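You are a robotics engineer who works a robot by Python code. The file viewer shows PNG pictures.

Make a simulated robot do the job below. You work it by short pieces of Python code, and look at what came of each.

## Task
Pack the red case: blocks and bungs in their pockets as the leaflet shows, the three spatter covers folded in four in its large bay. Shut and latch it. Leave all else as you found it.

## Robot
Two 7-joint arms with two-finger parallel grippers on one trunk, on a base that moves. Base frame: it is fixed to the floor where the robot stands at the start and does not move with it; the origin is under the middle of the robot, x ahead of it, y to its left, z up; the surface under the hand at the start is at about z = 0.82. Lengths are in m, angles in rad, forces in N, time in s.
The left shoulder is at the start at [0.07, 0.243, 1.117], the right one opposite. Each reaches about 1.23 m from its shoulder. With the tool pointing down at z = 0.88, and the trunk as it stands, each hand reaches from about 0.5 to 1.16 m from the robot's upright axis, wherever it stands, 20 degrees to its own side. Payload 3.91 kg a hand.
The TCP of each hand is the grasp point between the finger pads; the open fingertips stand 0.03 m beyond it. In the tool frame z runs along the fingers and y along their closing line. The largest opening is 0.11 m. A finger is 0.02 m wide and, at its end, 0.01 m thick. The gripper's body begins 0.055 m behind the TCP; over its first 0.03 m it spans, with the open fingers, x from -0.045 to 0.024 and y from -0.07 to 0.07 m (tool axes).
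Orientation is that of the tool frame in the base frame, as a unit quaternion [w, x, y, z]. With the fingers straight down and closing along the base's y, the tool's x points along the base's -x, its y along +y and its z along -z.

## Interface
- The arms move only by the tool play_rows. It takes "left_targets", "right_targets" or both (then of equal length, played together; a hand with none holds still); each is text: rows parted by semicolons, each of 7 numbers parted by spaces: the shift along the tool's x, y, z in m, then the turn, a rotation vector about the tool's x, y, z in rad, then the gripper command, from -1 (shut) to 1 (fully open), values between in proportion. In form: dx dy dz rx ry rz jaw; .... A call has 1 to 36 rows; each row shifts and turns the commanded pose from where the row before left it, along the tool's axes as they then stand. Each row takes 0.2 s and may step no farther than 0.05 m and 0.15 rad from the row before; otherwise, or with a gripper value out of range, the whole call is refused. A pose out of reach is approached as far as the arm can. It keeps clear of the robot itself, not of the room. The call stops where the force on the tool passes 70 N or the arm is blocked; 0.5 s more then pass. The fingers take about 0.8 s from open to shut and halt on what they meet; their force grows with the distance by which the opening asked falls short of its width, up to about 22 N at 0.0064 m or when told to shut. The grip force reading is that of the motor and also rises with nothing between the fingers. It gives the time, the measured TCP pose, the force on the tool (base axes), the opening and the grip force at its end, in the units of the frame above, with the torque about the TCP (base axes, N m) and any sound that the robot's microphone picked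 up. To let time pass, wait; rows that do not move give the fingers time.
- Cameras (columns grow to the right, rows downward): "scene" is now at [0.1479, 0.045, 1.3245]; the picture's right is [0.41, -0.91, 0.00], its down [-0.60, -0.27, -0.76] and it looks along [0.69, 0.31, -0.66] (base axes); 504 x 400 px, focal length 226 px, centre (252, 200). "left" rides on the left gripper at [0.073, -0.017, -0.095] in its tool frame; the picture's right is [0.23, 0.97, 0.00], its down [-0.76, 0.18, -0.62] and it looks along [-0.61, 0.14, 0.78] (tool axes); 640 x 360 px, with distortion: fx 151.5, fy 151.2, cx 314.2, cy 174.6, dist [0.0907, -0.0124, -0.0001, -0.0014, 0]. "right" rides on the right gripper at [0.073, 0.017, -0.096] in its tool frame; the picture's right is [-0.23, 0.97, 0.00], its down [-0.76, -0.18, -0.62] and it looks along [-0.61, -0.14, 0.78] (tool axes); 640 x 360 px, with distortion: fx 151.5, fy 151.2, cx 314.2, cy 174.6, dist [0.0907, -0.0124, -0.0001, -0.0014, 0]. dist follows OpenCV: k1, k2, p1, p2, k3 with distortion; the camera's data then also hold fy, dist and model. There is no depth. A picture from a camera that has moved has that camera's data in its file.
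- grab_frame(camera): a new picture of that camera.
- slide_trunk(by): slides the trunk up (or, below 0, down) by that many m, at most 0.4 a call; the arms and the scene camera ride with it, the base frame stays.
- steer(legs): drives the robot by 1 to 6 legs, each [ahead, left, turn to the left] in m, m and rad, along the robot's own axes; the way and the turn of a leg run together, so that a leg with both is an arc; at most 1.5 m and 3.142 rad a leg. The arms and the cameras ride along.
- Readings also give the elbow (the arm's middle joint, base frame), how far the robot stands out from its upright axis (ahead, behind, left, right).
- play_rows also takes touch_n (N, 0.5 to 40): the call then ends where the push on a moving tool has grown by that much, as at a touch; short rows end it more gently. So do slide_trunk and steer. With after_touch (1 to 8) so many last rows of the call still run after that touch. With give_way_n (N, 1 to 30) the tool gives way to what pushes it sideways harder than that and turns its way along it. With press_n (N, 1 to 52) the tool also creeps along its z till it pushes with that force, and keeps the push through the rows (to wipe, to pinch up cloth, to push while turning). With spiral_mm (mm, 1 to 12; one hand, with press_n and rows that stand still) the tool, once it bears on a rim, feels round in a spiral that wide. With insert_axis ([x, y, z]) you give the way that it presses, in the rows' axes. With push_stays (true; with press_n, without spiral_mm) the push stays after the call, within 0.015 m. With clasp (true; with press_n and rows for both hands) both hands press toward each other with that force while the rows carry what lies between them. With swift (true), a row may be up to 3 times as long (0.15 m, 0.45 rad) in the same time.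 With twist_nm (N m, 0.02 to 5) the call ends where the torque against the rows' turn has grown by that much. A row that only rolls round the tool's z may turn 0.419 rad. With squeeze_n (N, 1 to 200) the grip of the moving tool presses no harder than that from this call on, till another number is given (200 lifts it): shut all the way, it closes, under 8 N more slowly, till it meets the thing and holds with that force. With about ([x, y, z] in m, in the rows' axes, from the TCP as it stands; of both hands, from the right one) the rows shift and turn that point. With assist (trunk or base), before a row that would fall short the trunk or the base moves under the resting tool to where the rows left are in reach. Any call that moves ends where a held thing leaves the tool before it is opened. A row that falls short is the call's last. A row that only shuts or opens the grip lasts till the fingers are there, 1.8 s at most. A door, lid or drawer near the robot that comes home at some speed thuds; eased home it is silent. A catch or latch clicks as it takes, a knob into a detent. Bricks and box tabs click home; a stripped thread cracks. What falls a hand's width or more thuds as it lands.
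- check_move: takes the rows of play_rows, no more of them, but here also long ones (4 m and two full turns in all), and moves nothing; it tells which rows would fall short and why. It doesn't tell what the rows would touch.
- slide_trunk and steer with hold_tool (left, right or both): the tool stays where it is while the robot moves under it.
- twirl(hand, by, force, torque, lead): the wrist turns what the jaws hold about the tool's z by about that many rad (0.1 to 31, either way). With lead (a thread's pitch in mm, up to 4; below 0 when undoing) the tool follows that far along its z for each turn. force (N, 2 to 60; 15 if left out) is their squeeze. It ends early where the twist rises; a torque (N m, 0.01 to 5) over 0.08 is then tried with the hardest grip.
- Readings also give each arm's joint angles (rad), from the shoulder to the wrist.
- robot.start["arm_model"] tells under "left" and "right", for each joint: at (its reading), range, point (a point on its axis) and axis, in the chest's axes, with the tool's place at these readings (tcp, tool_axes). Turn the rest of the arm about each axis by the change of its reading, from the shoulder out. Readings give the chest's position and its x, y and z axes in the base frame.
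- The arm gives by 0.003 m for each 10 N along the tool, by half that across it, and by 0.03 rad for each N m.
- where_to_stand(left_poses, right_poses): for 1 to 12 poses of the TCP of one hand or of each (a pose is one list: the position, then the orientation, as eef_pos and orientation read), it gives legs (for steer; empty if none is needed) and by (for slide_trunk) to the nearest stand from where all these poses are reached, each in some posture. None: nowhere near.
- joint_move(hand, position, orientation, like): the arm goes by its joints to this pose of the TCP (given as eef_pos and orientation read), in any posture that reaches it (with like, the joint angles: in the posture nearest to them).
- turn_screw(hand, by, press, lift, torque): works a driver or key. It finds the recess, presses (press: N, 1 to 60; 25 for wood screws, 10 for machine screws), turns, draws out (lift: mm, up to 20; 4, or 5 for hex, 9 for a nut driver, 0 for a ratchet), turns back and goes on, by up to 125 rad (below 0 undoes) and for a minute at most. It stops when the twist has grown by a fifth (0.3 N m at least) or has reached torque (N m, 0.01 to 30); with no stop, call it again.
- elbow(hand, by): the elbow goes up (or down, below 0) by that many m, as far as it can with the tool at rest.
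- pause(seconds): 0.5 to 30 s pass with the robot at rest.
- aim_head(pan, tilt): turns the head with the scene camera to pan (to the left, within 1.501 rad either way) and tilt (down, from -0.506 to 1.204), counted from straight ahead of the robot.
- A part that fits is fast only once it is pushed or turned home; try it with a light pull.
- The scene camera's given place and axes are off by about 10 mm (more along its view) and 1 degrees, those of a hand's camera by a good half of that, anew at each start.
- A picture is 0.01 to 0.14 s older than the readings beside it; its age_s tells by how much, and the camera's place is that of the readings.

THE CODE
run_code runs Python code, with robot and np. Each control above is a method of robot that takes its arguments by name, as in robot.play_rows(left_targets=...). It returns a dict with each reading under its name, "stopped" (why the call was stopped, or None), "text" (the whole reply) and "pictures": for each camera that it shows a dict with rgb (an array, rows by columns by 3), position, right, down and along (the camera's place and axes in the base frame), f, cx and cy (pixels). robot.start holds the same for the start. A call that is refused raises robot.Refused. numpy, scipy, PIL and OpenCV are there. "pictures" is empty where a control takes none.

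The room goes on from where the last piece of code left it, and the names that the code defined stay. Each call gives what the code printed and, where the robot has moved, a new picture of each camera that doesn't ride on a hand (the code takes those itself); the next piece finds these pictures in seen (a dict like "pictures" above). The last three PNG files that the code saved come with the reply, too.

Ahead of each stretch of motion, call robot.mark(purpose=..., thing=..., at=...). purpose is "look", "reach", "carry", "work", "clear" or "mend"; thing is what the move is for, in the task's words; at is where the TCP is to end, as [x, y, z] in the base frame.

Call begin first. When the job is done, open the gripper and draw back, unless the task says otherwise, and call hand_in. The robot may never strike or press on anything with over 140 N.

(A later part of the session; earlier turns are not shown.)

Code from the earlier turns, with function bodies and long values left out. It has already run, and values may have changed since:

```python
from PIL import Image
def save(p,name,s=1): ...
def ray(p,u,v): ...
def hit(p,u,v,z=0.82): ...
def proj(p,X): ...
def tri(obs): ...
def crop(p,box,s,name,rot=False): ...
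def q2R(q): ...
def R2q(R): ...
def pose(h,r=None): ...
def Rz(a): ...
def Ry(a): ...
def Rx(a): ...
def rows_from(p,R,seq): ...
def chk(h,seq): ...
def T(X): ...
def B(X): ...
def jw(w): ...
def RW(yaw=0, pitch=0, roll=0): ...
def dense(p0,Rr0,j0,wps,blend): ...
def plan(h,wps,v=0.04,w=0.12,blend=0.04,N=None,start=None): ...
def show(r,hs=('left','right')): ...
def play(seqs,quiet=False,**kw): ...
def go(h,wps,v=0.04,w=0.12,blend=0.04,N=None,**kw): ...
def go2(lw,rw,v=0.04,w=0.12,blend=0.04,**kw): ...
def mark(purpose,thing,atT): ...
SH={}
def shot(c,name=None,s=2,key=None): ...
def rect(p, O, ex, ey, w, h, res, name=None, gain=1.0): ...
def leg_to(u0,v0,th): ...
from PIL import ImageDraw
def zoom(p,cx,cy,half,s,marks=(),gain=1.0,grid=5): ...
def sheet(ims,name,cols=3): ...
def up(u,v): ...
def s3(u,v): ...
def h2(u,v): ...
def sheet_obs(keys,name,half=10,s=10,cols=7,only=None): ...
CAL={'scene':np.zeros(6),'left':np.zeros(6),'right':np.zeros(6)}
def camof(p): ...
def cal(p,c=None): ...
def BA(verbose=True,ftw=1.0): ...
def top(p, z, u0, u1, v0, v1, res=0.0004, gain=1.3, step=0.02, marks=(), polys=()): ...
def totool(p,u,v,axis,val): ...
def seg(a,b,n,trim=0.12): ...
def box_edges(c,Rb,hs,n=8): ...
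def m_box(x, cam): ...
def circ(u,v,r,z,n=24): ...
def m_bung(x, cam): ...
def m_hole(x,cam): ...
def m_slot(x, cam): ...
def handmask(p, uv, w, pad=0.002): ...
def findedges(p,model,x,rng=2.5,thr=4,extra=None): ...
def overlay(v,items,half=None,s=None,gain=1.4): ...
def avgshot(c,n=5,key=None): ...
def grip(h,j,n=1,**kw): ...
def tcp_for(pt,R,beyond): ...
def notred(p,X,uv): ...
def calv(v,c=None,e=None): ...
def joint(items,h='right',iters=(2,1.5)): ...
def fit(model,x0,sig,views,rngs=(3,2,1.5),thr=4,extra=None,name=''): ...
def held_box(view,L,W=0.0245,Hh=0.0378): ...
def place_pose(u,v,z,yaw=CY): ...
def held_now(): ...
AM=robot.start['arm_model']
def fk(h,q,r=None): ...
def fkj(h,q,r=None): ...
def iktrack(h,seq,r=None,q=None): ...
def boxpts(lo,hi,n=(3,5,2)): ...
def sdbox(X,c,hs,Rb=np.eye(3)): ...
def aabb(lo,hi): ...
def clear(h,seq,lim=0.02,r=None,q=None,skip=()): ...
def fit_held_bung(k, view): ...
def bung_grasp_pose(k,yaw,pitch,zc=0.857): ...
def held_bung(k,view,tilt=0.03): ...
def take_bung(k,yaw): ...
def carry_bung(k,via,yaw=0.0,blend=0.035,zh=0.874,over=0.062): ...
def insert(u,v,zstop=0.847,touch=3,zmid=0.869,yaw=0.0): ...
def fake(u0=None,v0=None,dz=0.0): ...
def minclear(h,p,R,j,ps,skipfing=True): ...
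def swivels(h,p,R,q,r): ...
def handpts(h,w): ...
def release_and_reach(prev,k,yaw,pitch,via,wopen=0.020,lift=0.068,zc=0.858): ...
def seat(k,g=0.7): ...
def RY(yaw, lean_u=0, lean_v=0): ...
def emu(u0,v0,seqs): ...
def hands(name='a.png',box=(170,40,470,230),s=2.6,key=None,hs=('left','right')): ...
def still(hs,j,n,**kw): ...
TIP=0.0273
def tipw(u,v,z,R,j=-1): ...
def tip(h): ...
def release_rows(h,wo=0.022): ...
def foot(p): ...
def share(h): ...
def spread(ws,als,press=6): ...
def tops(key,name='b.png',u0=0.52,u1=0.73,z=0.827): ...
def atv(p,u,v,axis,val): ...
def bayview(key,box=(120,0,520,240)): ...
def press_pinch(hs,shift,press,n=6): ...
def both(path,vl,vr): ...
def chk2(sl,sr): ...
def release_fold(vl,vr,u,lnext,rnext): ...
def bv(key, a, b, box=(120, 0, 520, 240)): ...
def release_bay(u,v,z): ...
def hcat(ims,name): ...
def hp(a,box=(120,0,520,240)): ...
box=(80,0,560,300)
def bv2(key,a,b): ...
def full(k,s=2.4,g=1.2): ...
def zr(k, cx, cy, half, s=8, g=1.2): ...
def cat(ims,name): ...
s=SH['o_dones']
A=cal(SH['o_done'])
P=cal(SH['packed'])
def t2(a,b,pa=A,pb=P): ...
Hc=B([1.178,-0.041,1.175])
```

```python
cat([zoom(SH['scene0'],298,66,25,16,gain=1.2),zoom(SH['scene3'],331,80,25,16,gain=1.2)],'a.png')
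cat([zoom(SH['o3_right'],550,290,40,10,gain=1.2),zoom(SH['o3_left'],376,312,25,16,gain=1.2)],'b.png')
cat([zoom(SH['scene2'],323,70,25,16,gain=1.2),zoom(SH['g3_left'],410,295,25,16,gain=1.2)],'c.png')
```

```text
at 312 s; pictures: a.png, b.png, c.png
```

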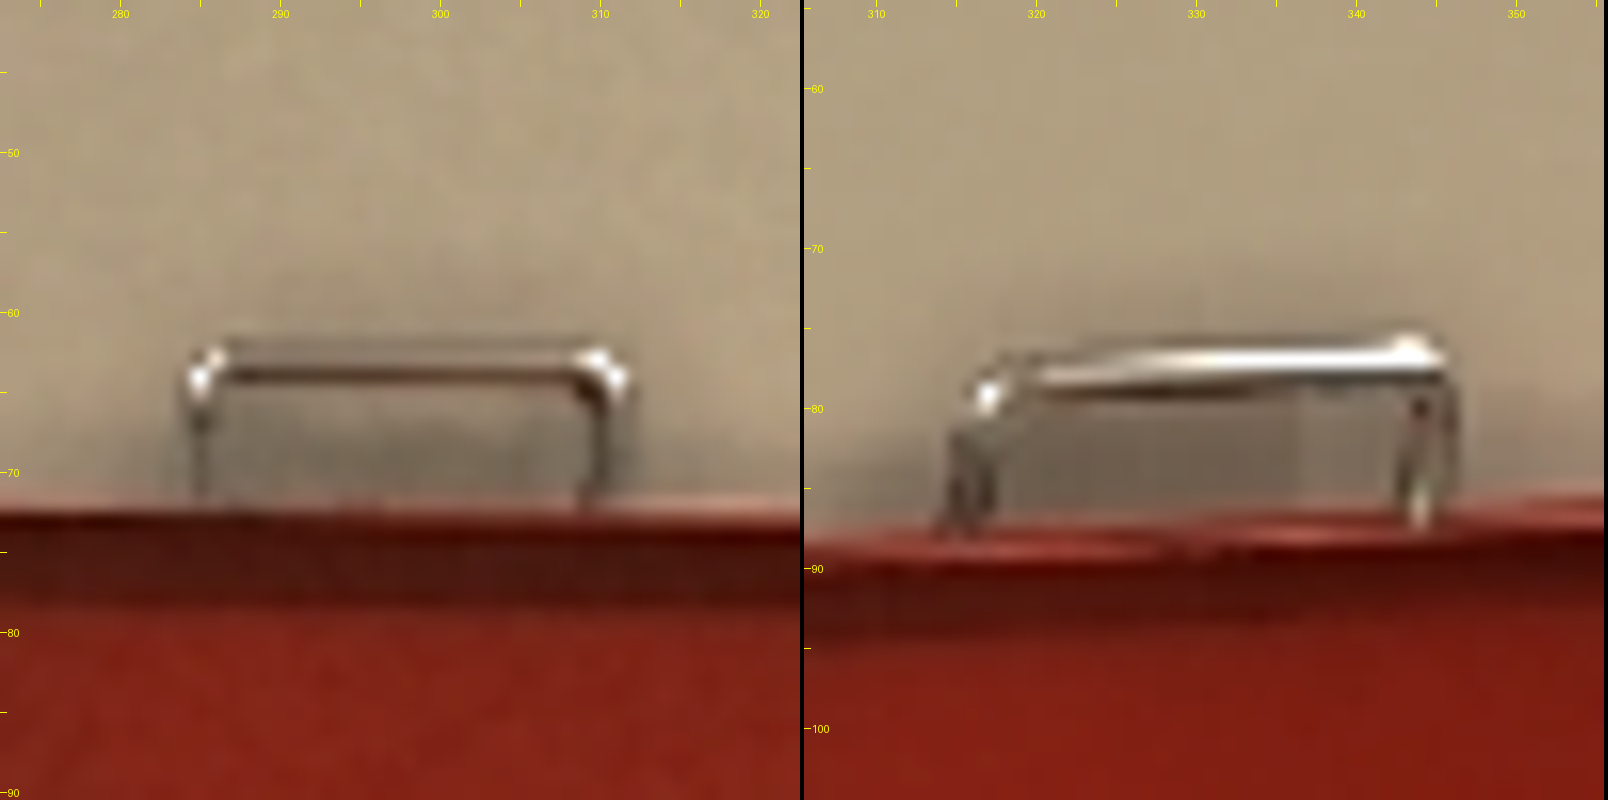

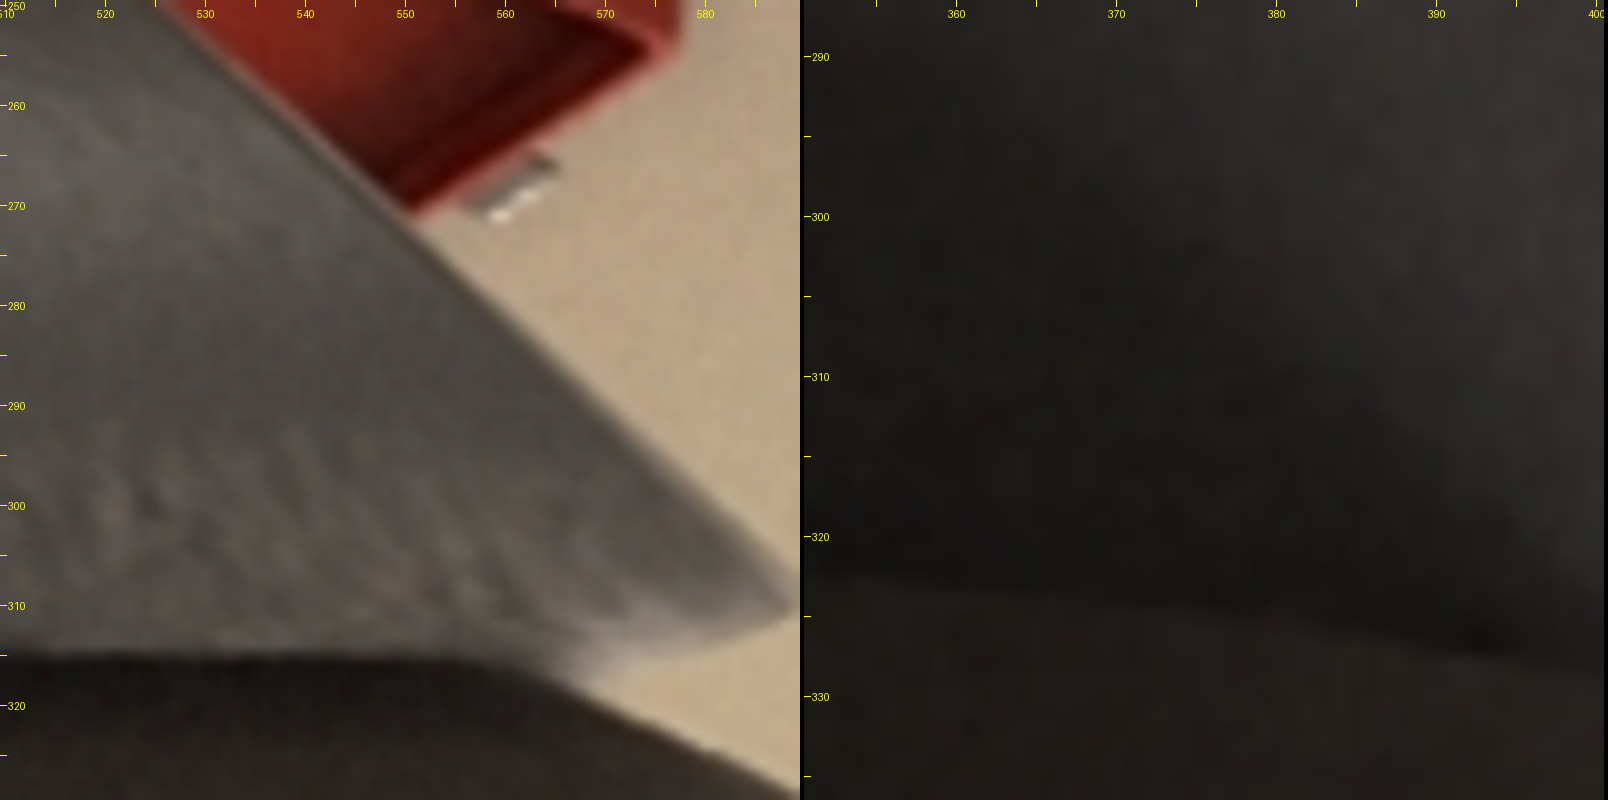

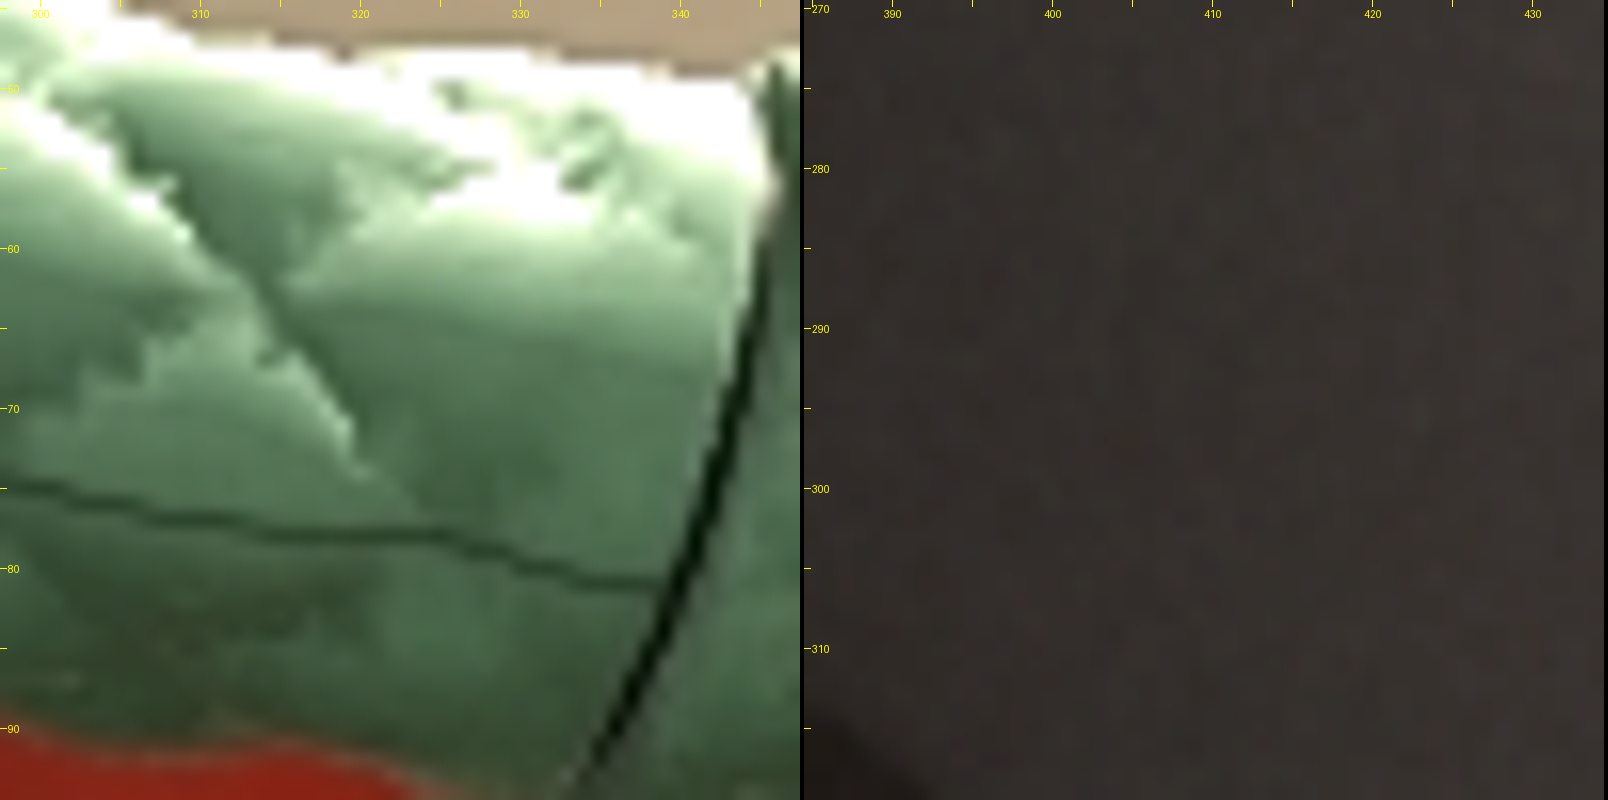

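```python
S0,S3,S5=cal(SH['scene0']),cal(SH['scene3']),cal(SH['o_lay2s'])
for nm,o in {'L':[(S0,285.0,63.2),(S3,316.8,78.2),(S5,306.9,57.3)],'R':[(S0,310.8,63.0),(S3,345.3,76.8),(S5,330.6,56.2)],
  'Lb':[(S0,285,72),(S3,315.6,88),(S5,306,66.3)],'Rb':[(S0,310.3,72),(S3,344.2,86.6),(S5,329.9,64.8)]}.items():
    X,e=tri(o);print(nm,T(X).round(4),np.round(e,4))
crop(SH['o3_right'],(480,150,640,300),7,'a.png',True)
pl=avgshot('left',3,'lpark');full('lpark').save('b.png')
crop(SH['scene3'],(260,65,400,200),8,'c.png')
```

```text
L [1.1764 0.0085 1.1742] [0.0001 0.0007 0.0007]
R [ 1.1753 -0.0893  1.175 ] [0.0008 0.0004 0.0012]
Lb [1.1753 0.0065 1.143 ] [0.0012 0.0005 0.0017]
Rb [ 1.1682 -0.0913  1.1459] [0.0007 0.0005 0.0012]
at 312 s; pictures: a.png, b.png, c.png
```

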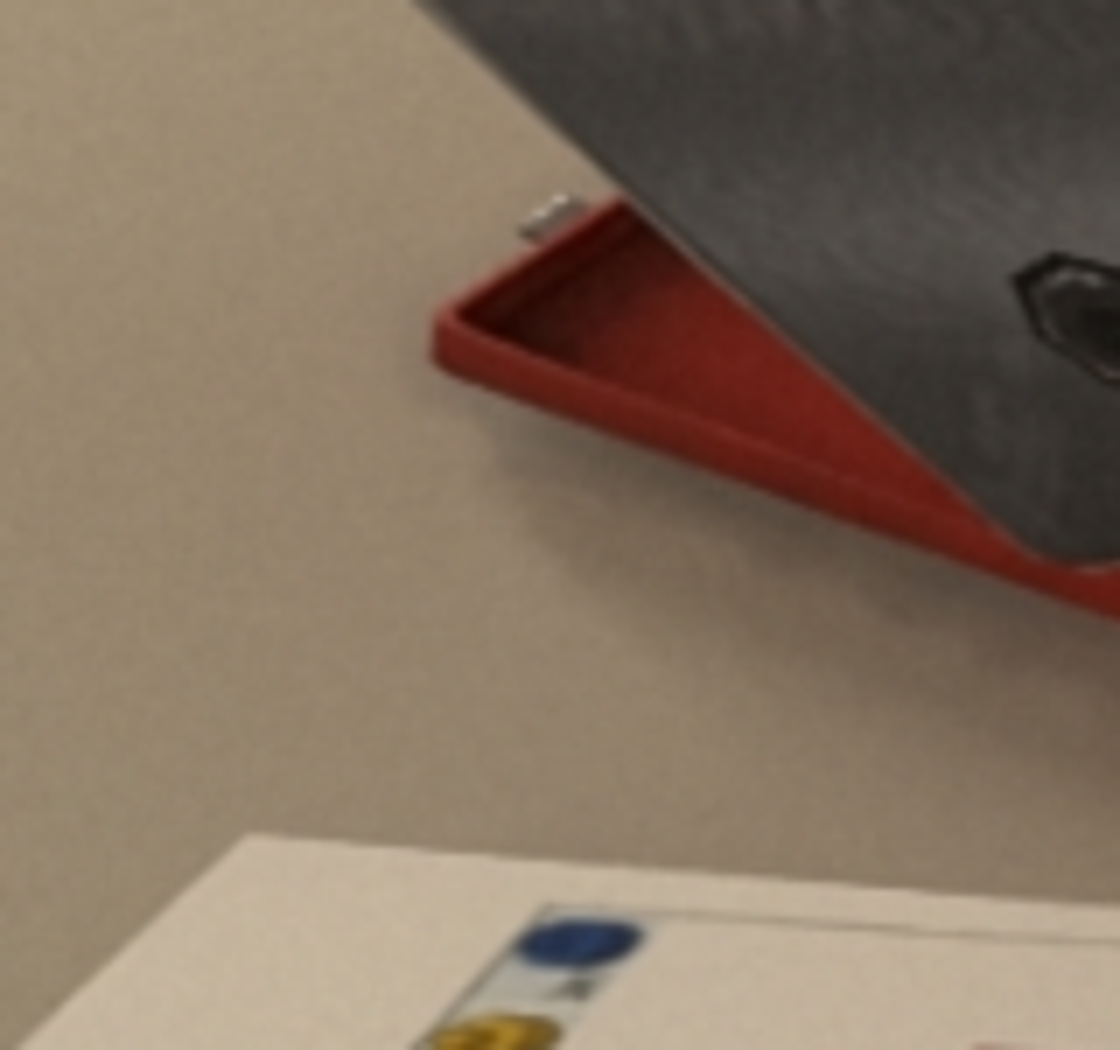

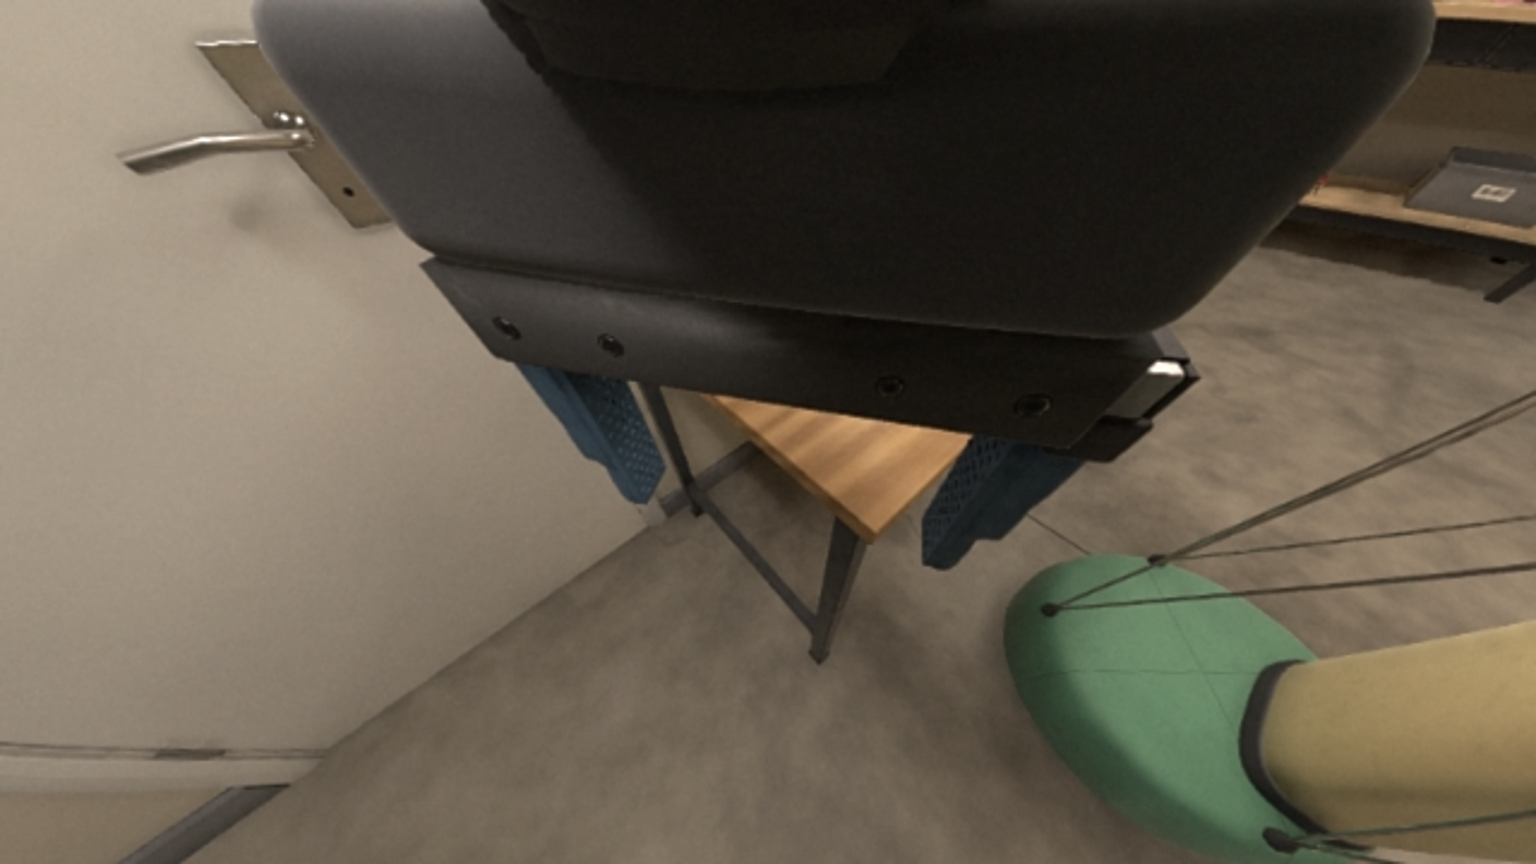

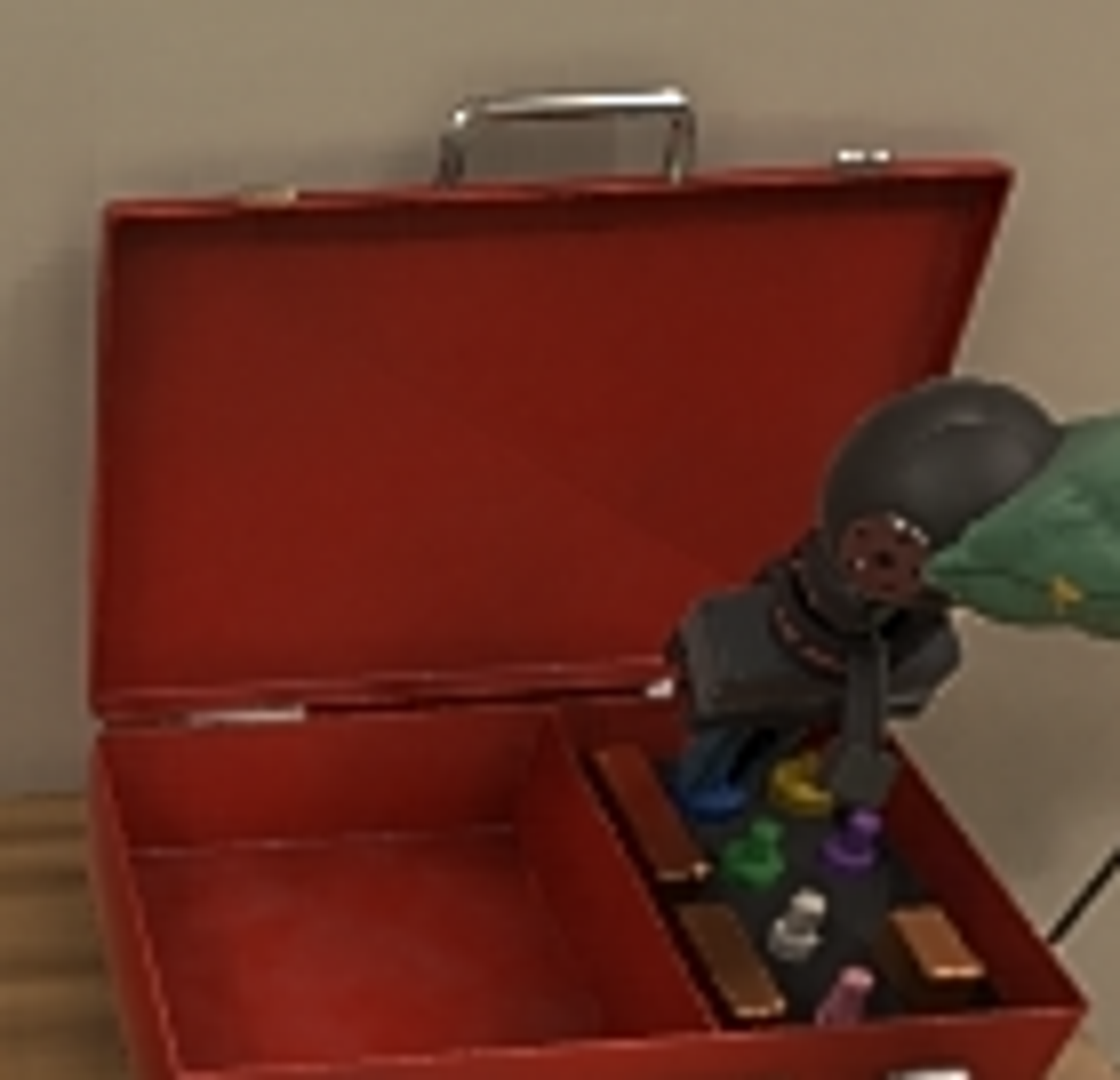

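```python
ims=[]
for k in ['packed','r0','r_up','o_done','scene0','scene3','o_dones']:
    p=cal(SH[k])
    im=Image.fromarray(rect(p,[1.195,-0.4,0.25],[0,-1,0],[0,0,-1],1.0,0.35,0.0014,None,1.4))
    d=ImageDraw.Draw(im);d.text((5,5),k,fill=(255,255,0))
    for z in [0.2,0.15,0.1,0.05,0.0]:
        y=(0.25-z)/0.0014
        for x in range(0,714,60): d.line([x,y,x+6,y],fill=(0,255,255))
        d.text((8,y-5),'%.2f'%z,fill=(255,255,0))
    ims.append(im)
o=Image.new('RGB',(2*718,4*254))
for i,im in enumerate(ims):o.paste(im,((i%2)*718,(i//2)*254))
o.save('a.png')
```

```text
at 312 s; pictures: a.png
```

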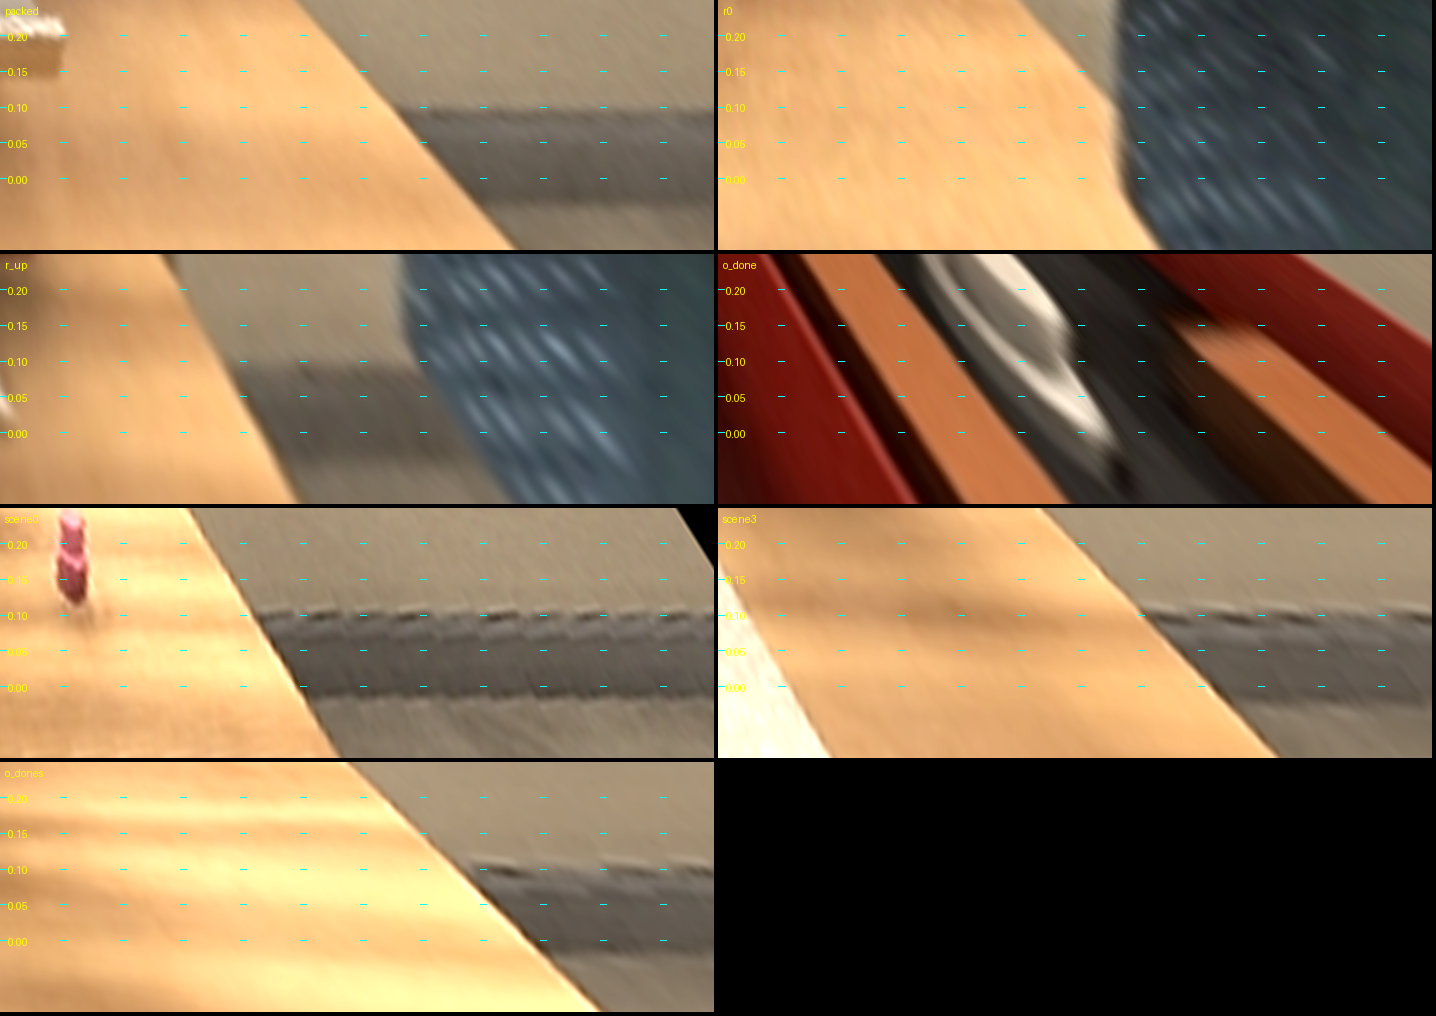

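```python
def RH(p,yaw=-np.pi/2): return RY(yaw,np.pi/2-p)
BAR=np.array([1.1765,-0.041,1.174]);HG=np.array([1.121,-0.041,0.908])
P0=np.radians(12)
def barw(X,p,d,j):
    R=RH(p);return (B(X)+(d-TIP)*R[:,2],R,j)
wp=[tipw(1.03,-0.015,1.09,RY(-0.8,0.72,0.03),jw(0.04)),tipw(1.08,-0.041,1.185,RY(-1.5,1.3,0),jw(0.026)),barw(BAR,P0,-0.04,jw(0.025))]
sq=plan('right',wp,v=0.04,w=0.13,blend=0.04)
tr=clear('right',sq,0.04);print(chk('right',sq))
for t in tr[::2]:print(t[0].round(2),T(t[1][3]).round(3))
# the arc
rv=BAR-HG;RB=np.hypot(rv[0],rv[2]);A0=np.arctan2(rv[2],-rv[0]);print(RB,np.degrees(A0))
arc=[]
for f in np.linspace(0,1,20):
    a=A0+(np.radians(2)-A0)*f;p=P0+(np.radians(25)-P0)*f
    arc.append(barw(HG+[-RB*np.cos(a),0,RB*np.sin(a)],p,0.009,jw(0.01)))
tr2=clear('right',arc,0.04,q=tr[-1][0],skip=('lid',))
for t in tr2[::2]:print(t[0].round(2),T(t[1][3]).round(3))
print(AM['right']['range'])
print(chk('right',sq[::2]+[sq[-1]]+arc))
```

```text
right 18 rows; near: {('fing', 'lid'): (0.0345, 17)} ik err 0.0001 elbow [ 0.4778 -0.2772  1.1795] q [ 1.32  0.82 -1.24  1.43 -2.8   0.65 -0.51]
every row is in reach
[ 1.51  0.73 -1.6   1.29 -1.53  1.42 -2.46] [ 0.521 -0.238  1.24 ]
[ 1.52  0.78 -1.57  1.37 -1.6   1.29 -2.27] [ 0.502 -0.261  1.246]
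[ 1.53  0.83 -1.56  1.45 -1.72  1.16 -2.04] [ 0.484 -0.28   1.252]
[ 1.54  0.87 -1.56  1.52 -1.89  1.06 -1.77] [ 0.471 -0.294  1.256]
[ 1.54  0.89 -1.54  1.56 -2.08  0.99 -1.49] [ 0.462 -0.302  1.256]
[ 1.5   0.92 -1.49  1.59 -2.21  0.87 -1.26] [ 0.45  -0.312  1.245]
[ 1.45  0.93 -1.42  1.6  -2.4   0.79 -0.99] [ 0.444 -0.317  1.229]
[ 1.37  0.92 -1.32  1.6  -2.64  0.75 -0.68] [ 0.444 -0.313  1.204]
[ 1.32  0.85 -1.25  1.48 -2.78  0.68 -0.53] [ 0.469 -0.287  1.184]
0.2717282650001651 101.78549099695846
right 20 rows; near: {('fing', 'wall'): (0.0071, 0), ('fing', 'c_front'): (0.0262, 19), ('fing', 'c_div'): (0.038, 19)} ik err 0.1573 elbow [ 0.2594 -0.3533  1.0152] q [ 0.49  1.03 -0.75  2.   -2.86  0.85 -0.48]
[ 1.34  0.74 -1.25  1.27 -2.78  0.57 -0.55] [ 0.508 -0.244  1.18 ]
[ 1.33  0.82 -1.25  1.44 -2.77  0.66 -0.53] [ 0.478 -0.278  1.182]
[ 1.3   0.9  -1.24  1.58 -2.76  0.73 -0.5 ] [ 0.446 -0.307  1.182]
[ 1.27  0.97 -1.24  1.71 -2.77  0.78 -0.46] [ 0.415 -0.332  1.18 ]
[ 1.24  1.04 -1.24  1.82 -2.79  0.82 -0.42] [ 0.385 -0.352  1.177]
[ 1.19  1.09 -1.24  1.91 -2.82  0.85 -0.37] [ 0.357 -0.367  1.172]
[ 1.13  1.13 -1.25  1.98 -2.86  0.86 -0.32] [ 0.334 -0.378  1.164]
[ 1.02  1.15 -1.2   2.02 -2.86  0.87 -0.29] [ 0.313 -0.383  1.145]
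[ 0.84  1.14 -1.08  2.03 -2.86  0.87 -0.31] [ 0.294 -0.381  1.11 ]
[ 0.61  1.08 -0.88  2.02 -2.86  0.86 -0.4 ] [ 0.273 -0.368  1.054]
[[-1.15192, 2.96706], [-0.40143, 2.56563], [-2.56563, 2.56563], [0.03491, 2.51327], [-2.86234, 2.86234], [-2.00713, 2.00713], [-3.00197, 3.00197]]
right hand would fall short: row 28, 29, 30 (row 28: joint 5 at its end (1 is at the shoulder); short by 0.012 m and 0.0 rad; another posture of the arm reaches the last pose; with assist the robot looks for a place from which the rows are in reach)
at 312 s; pictures: scene
```

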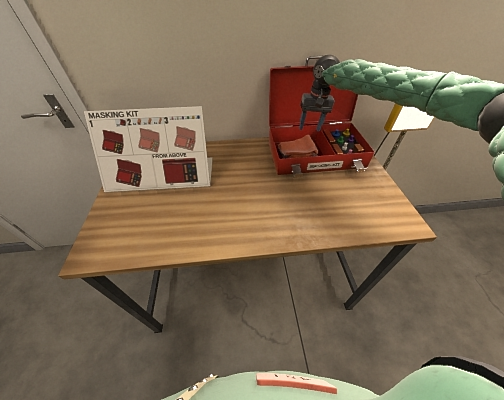

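```python
def arcw(a,p,d=0.009,j=-1,bar=None):
    return barw(HG+[-RB*np.cos(a),0,RB*np.sin(a)],p,d,j)
for p0,p1 in [(15,35),(15,45),(18,50)]:
    wp=[tipw(1.03,-0.015,1.09,RY(-0.8,0.72,0.03),jw(0.04)),tipw(1.08,-0.041,1.185,RY(-1.5,1.25,0),jw(0.026)),barw(BAR,np.radians(p0),-0.04,jw(0.025))]
    sq=plan('right',wp,v=0.04,w=0.13,blend=0.04)
    arc=[arcw(A0+(np.radians(2)-A0)*f,np.radians(p0+(p1-p0)*f)) for f in np.linspace(0,1,16)]
    tr=iktrack('right',sq+arc)
    print(p0,p1,[round(t[0][4],2) for t in tr[len(sq)-1:]],tr[-1][0].round(2),T(tr[-1][1][3]).round(3))
    print(chk('right',sq+arc))
print('tab',atv(SH['o_done'],73.5,32,1,-0.1555).round(4),atv(SH['o_done'],93,39,1,-0.1555).round(4),atv(SH['o_done'],77,36,1,-0.1555).round(4))
print('end',atv(SH['o_done'],63,20.5,1,-0.1555).round(4),atv(SH['o_done'],35,12.5,1,-0.1555).round(4),atv(SH['o_done'],37.5,16.5,1,-0.1555).round(4))
im=Image.fromarray(rect(A,[0.80,-0.1555,0.895],[1,0,0],[0,0,-1],0.1,0.07,0.0001,None,1.2));d=ImageDraw.Draw(im)
for u in np.arange(0.80,0.9,0.01):
    for z in np.arange(0.83,0.895,0.01):
        x,y=(u-0.8)/0.0001,(0.895-z)/0.0001;d.line([x-3,y,x+3,y],fill=(0,255,255));d.line([x,y-3,x,y+3],fill=(0,255,255))
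    d.text(((u-0.8)/0.0001,2),'%.2f'%u,fill=(255,255,0))
for z in np.arange(0.83,0.895,0.01):d.text((2,(0.895-z)/0.0001),'%.2f'%z,fill=(255,255,0))
im.save('a.png')
```

```text
15 35 [np.float64(-2.7), np.float64(-2.68), np.float64(-2.66), np.float64(-2.65), np.float64(-2.64), np.float64(-2.63), np.float64(-2.63), np.float64(-2.63), np.float64(-2.63), np.float64(-2.64), np.float64(-2.66), np.float64(-2.68), np.float64(-2.7), np.float64(-2.73), np.float64(-2.76), np.float64(-2.78), np.float64(-2.8)] [ 1.05  1.15 -1.39  1.98 -2.8   0.87 -0.31] [ 0.317 -0.382  1.145]
every row is in reach
15 45 [np.float64(-2.7), np.float64(-2.68), np.float64(-2.64), np.float64(-2.61), np.float64(-2.58), np.float64(-2.56), np.float64(-2.54), np.float64(-2.53), np.float64(-2.52), np.float64(-2.51), np.float64(-2.51), np.float64(-2.51), np.float64(-2.51), np.float64(-2.52), np.float64(-2.52), np.float64(-2.53), np.float64(-2.53)] [ 1.14  1.13 -1.44  1.95 -2.53  0.94 -0.46] [ 0.333 -0.378  1.162]
every row is in reach
18 50 [np.float64(-2.61), np.float64(-2.59), np.float64(-2.55), np.float64(-2.52), np.float64(-2.5), np.float64(-2.47), np.float64(-2.45), np.float64(-2.43), np.float64(-2.42), np.float64(-2.41), np.float64(-2.41), np.float64(-2.4), np.float64(-2.4), np.float64(-2.41), np.float64(-2.41), np.float64(-2.41), np.float64(-2.4)] [ 1.19  1.12 -1.45  1.93 -2.4   0.98 -0.53] [ 0.342 -0.375  1.169]
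every row is in reach
tab [ 0.8304 -0.1555  0.8639] [ 0.8343 -0.1555  0.8512] [ 0.8332 -0.1555  0.8643]
end [ 0.8224 -0.1555  0.8632] [ 0.8196 -0.1555  0.8799] [ 0.8222 -0.1555  0.881 ]
at 312 s; pictures: scene, a.png
```

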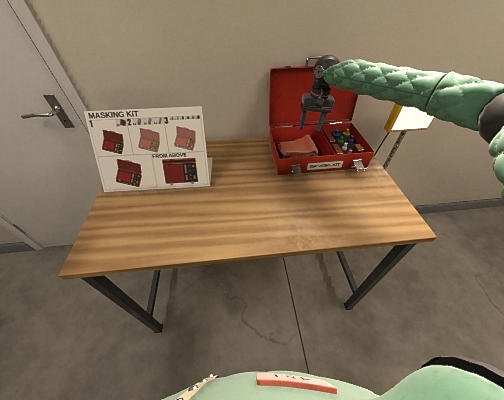

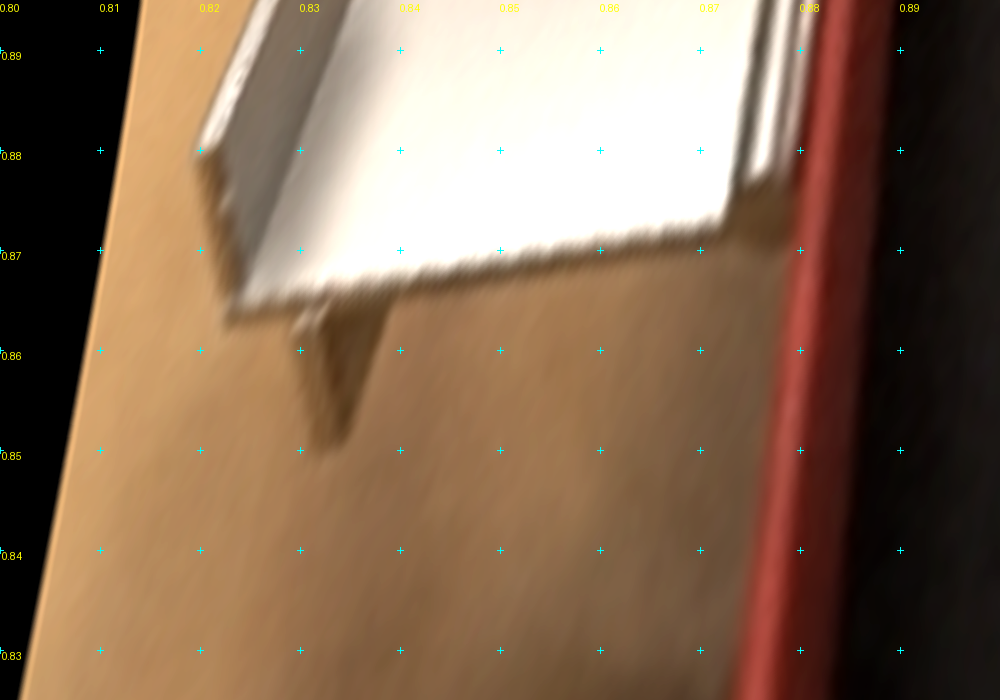

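```python
P0=np.radians(15)
mark('reach','lid handle of the red case',BAR+[-0.018,0,0.005])
wp=[tipw(1.03,-0.015,1.09,RY(-0.8,0.72,0.03),jw(0.04)),tipw(1.08,-0.041,1.185,RY(-1.5,1.25,0),jw(0.026)),barw(BAR,P0,-0.03,jw(0.025))]
sq=plan('right',wp,v=0.04,w=0.13,blend=0.04)
clear('right',sq,0.04);c_=chk('right',sq);print(c_)
if c_.startswith('every'):
    r=play({'right':sq})
    p=avgshot('right',4,'lid0');s=avgshot('scene',6,'lid0s')
    Image.fromarray(np.clip(p['rgb']*1.2,0,255).astype(np.uint8)).resize((1536,864),Image.BICUBIC).save('a.png')
    crop(s,(270,25,370,105),9,'b.png')
    print(proj(cal(p),B(np.array([[1.1765,0.009,1.174],[1.1765,-0.041,1.174],[1.1765,-0.091,1.174]]))))
```

```text
right 18 rows; near: {('fing', 'lid'): (0.0268, 17)} ik err 0.0001 elbow [ 0.4869 -0.2706  1.1921] q [ 1.36  0.81 -1.27  1.39 -2.7   0.66 -0.57]
every row is in reach
right T [ 1.121  -0.0423  1.1883] z-axis [ 0.9663 -0.0014 -0.2575] y [ 0.2575 -0.0081  0.9663] F [0.6233 1.3789 1.1   ] w 0.0255 gf 0.1 q [1.339, 0.806, -1.241, 1.396, -2.712, 0.658, -0.574]
stopped: None | clock: 315.6 / right joints allow a turn about the tool's z of: [4.538, -3.142]
[[301.9301  87.7634]
 [316.041  143.0786]
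 [325.373  179.3011]]
at 316 s; pictures: scene, a.png, b.png
```

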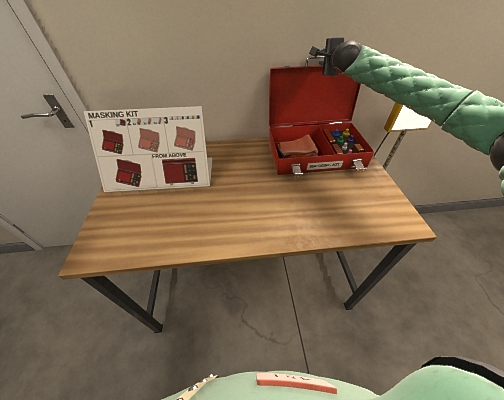

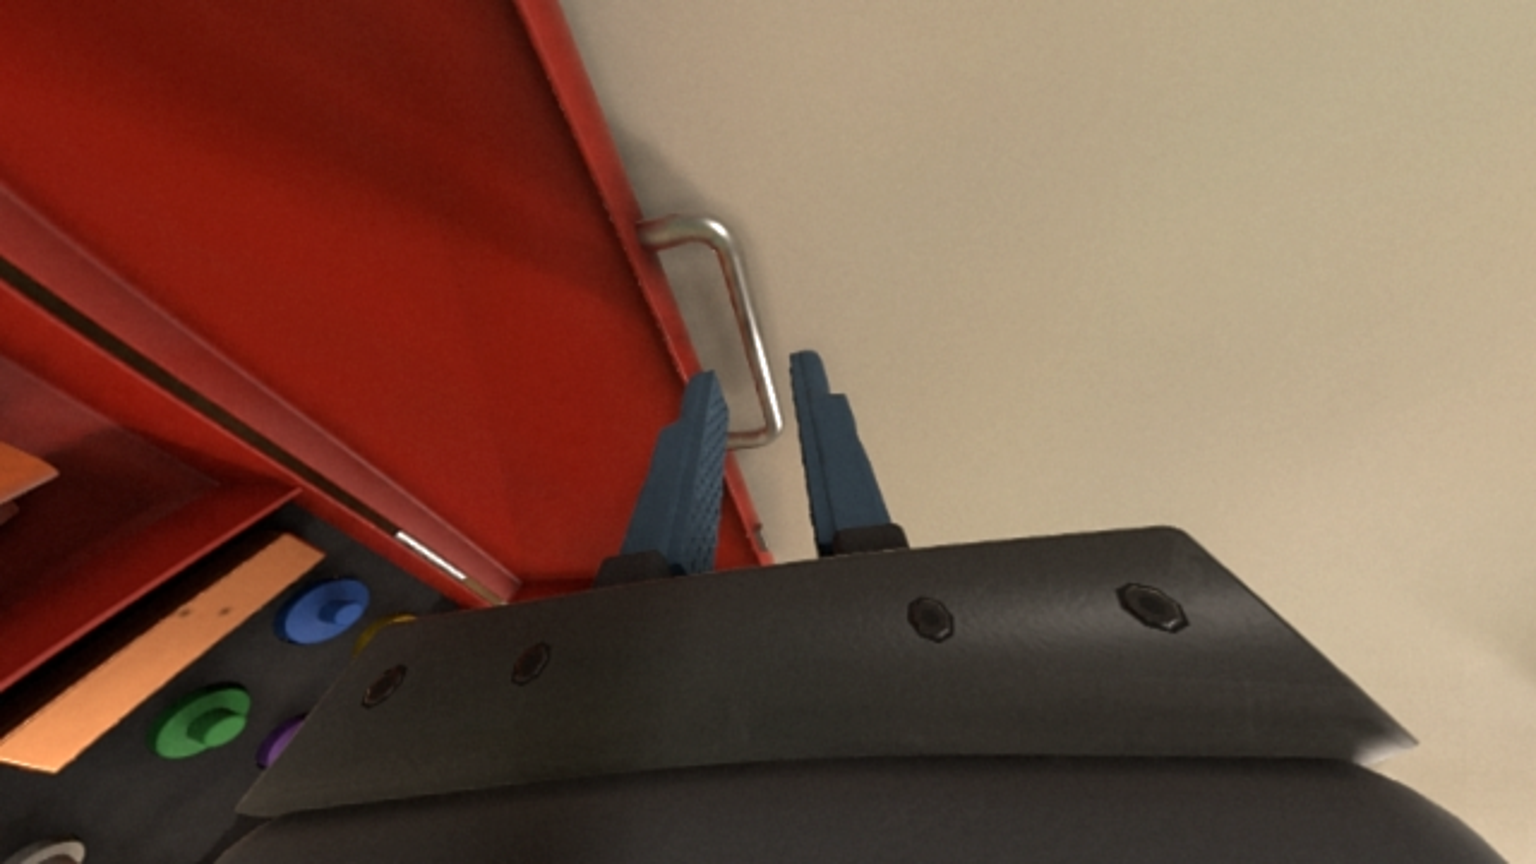

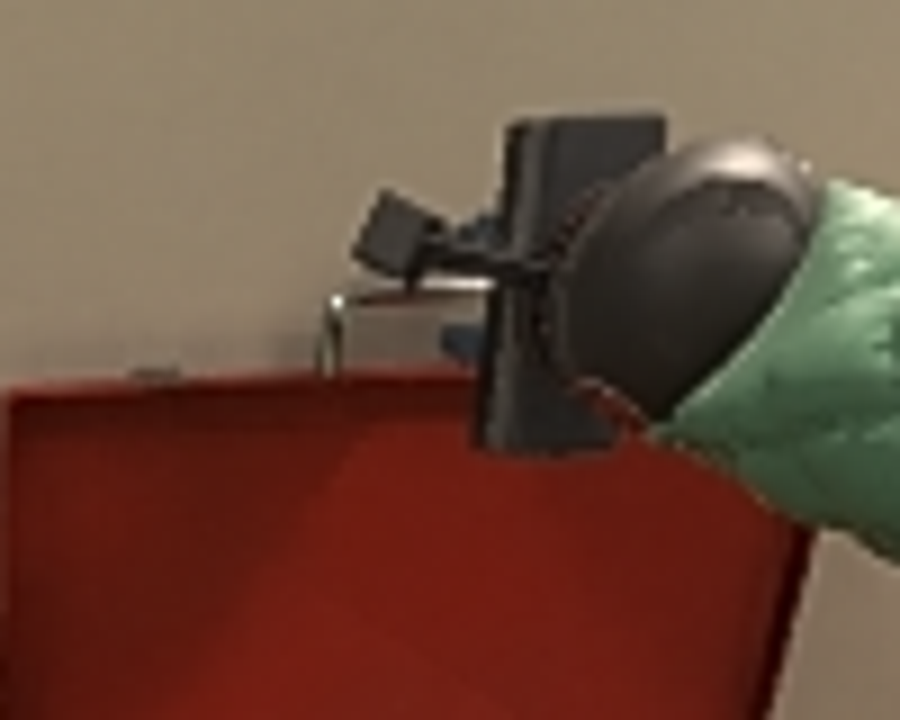

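```python
p=cal(SH['lid0'])
mk=proj(p,B(np.array([[1.1765,0.0085,1.174],[1.1765,-0.041,1.174],[1.1765,-0.0905,1.174],[1.1715,0.0085,1.145],[1.1715,-0.0905,1.145]])))
cat([zoom(SH['lid0'],300,135,64,8,marks=mk,gain=1.2),zoom(SH['lid0'],185,235,40,10,marks=proj(p,B(np.array([[1.121,v,0.908] for v in np.arange(-0.24,-0.05,0.02)]))),gain=1.4)],'a.png')
```

```text
at 316 s; pictures: a.png
```

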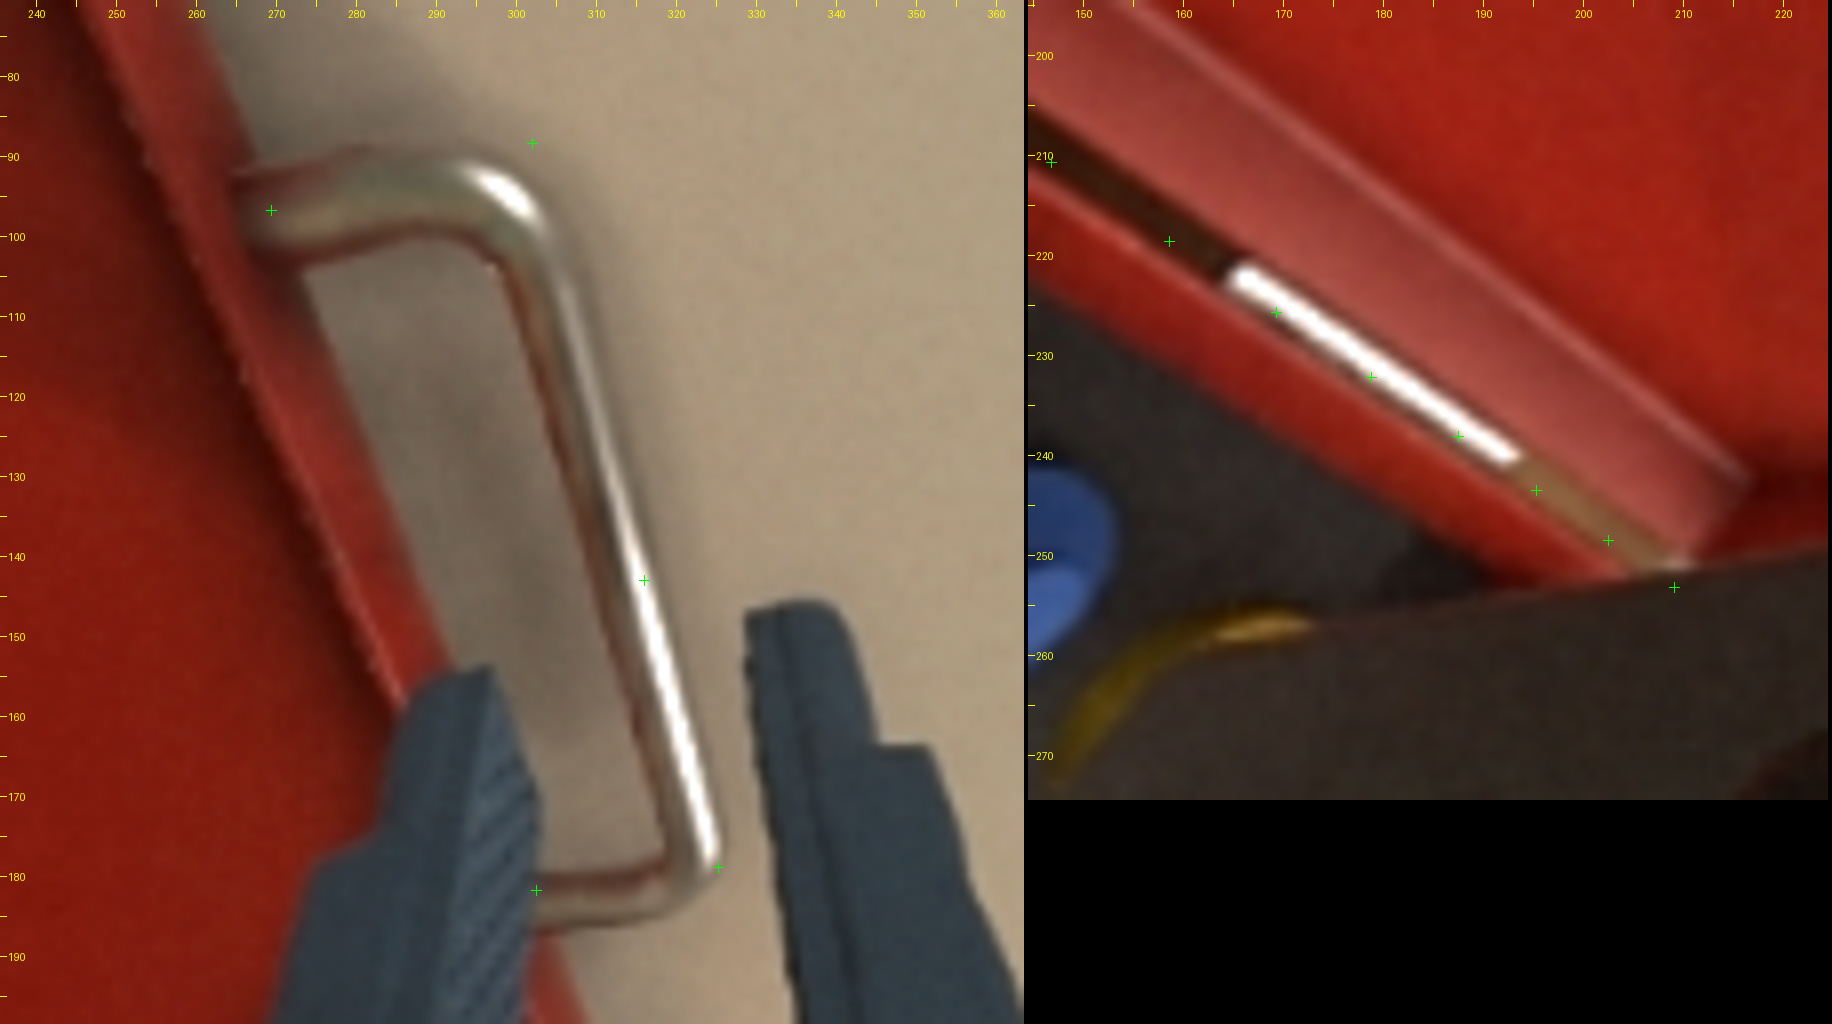

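```python
from scipy.optimize import least_squares
obsL=[(S0,285.0,63.2),(S3,316.8,78.2),(S5,306.9,57.3),(p,299.7,91.3)]
obsR=[(S0,310.8,63.0),(S3,345.3,76.8),(S5,330.6,56.2),(p,323.2,181.8)]
for o in (obsL,obsR):
    X,e=tri(o);print(T(X).round(4),np.round(e,4))
for u in (1.172,1.176,1.18,1.184):
    print(u,atv(SH['lid0'],299.7,91.3,0,u).round(4),atv(SH['lid0'],323.2,181.8,0,u).round(4))
# hinge barrels seen from several places
for k,uv in [('lid0',(179,231)),('packed',up(512,410)),('r3',up(1030,303)),('o_done',up(676,378))]:
    print(k,[atv(SH[k],*uv,0,u).round(4) for u in (1.12,1.124)])
```

```text
[1.1746 0.0084 1.1741] [0.0004 0.0015 0.0004 0.0021]
[ 1.1701 -0.0878  1.1756] [0.0015 0.0019 0.001  0.0025]
1.172 [1.172  0.0077 1.1731] [ 1.172  -0.091   1.1722]
1.176 [1.176  0.007  1.1715] [ 1.176  -0.0947  1.1705]
1.18 [1.18   0.0064 1.1699] [ 1.18   -0.0984  1.1689]
1.184 [1.184  0.0058 1.1683] [ 1.184  -0.102   1.1673]
lid0 [array([ 1.12  , -0.153 ,  0.9175]), array([ 1.124 , -0.1622,  0.9017])]
packed [array([1.12  , 0.0773, 0.9074]), array([1.124 , 0.0793, 0.9061])]
r3 [array([1.12  , 0.0745, 0.9097]), array([1.124 , 0.0727, 0.9084])]
o_done [array([1.12  , 0.0556, 0.9117]), array([1.124 , 0.056 , 0.9084])]
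at 316 s; pictures: none, as the robot has not moved
```

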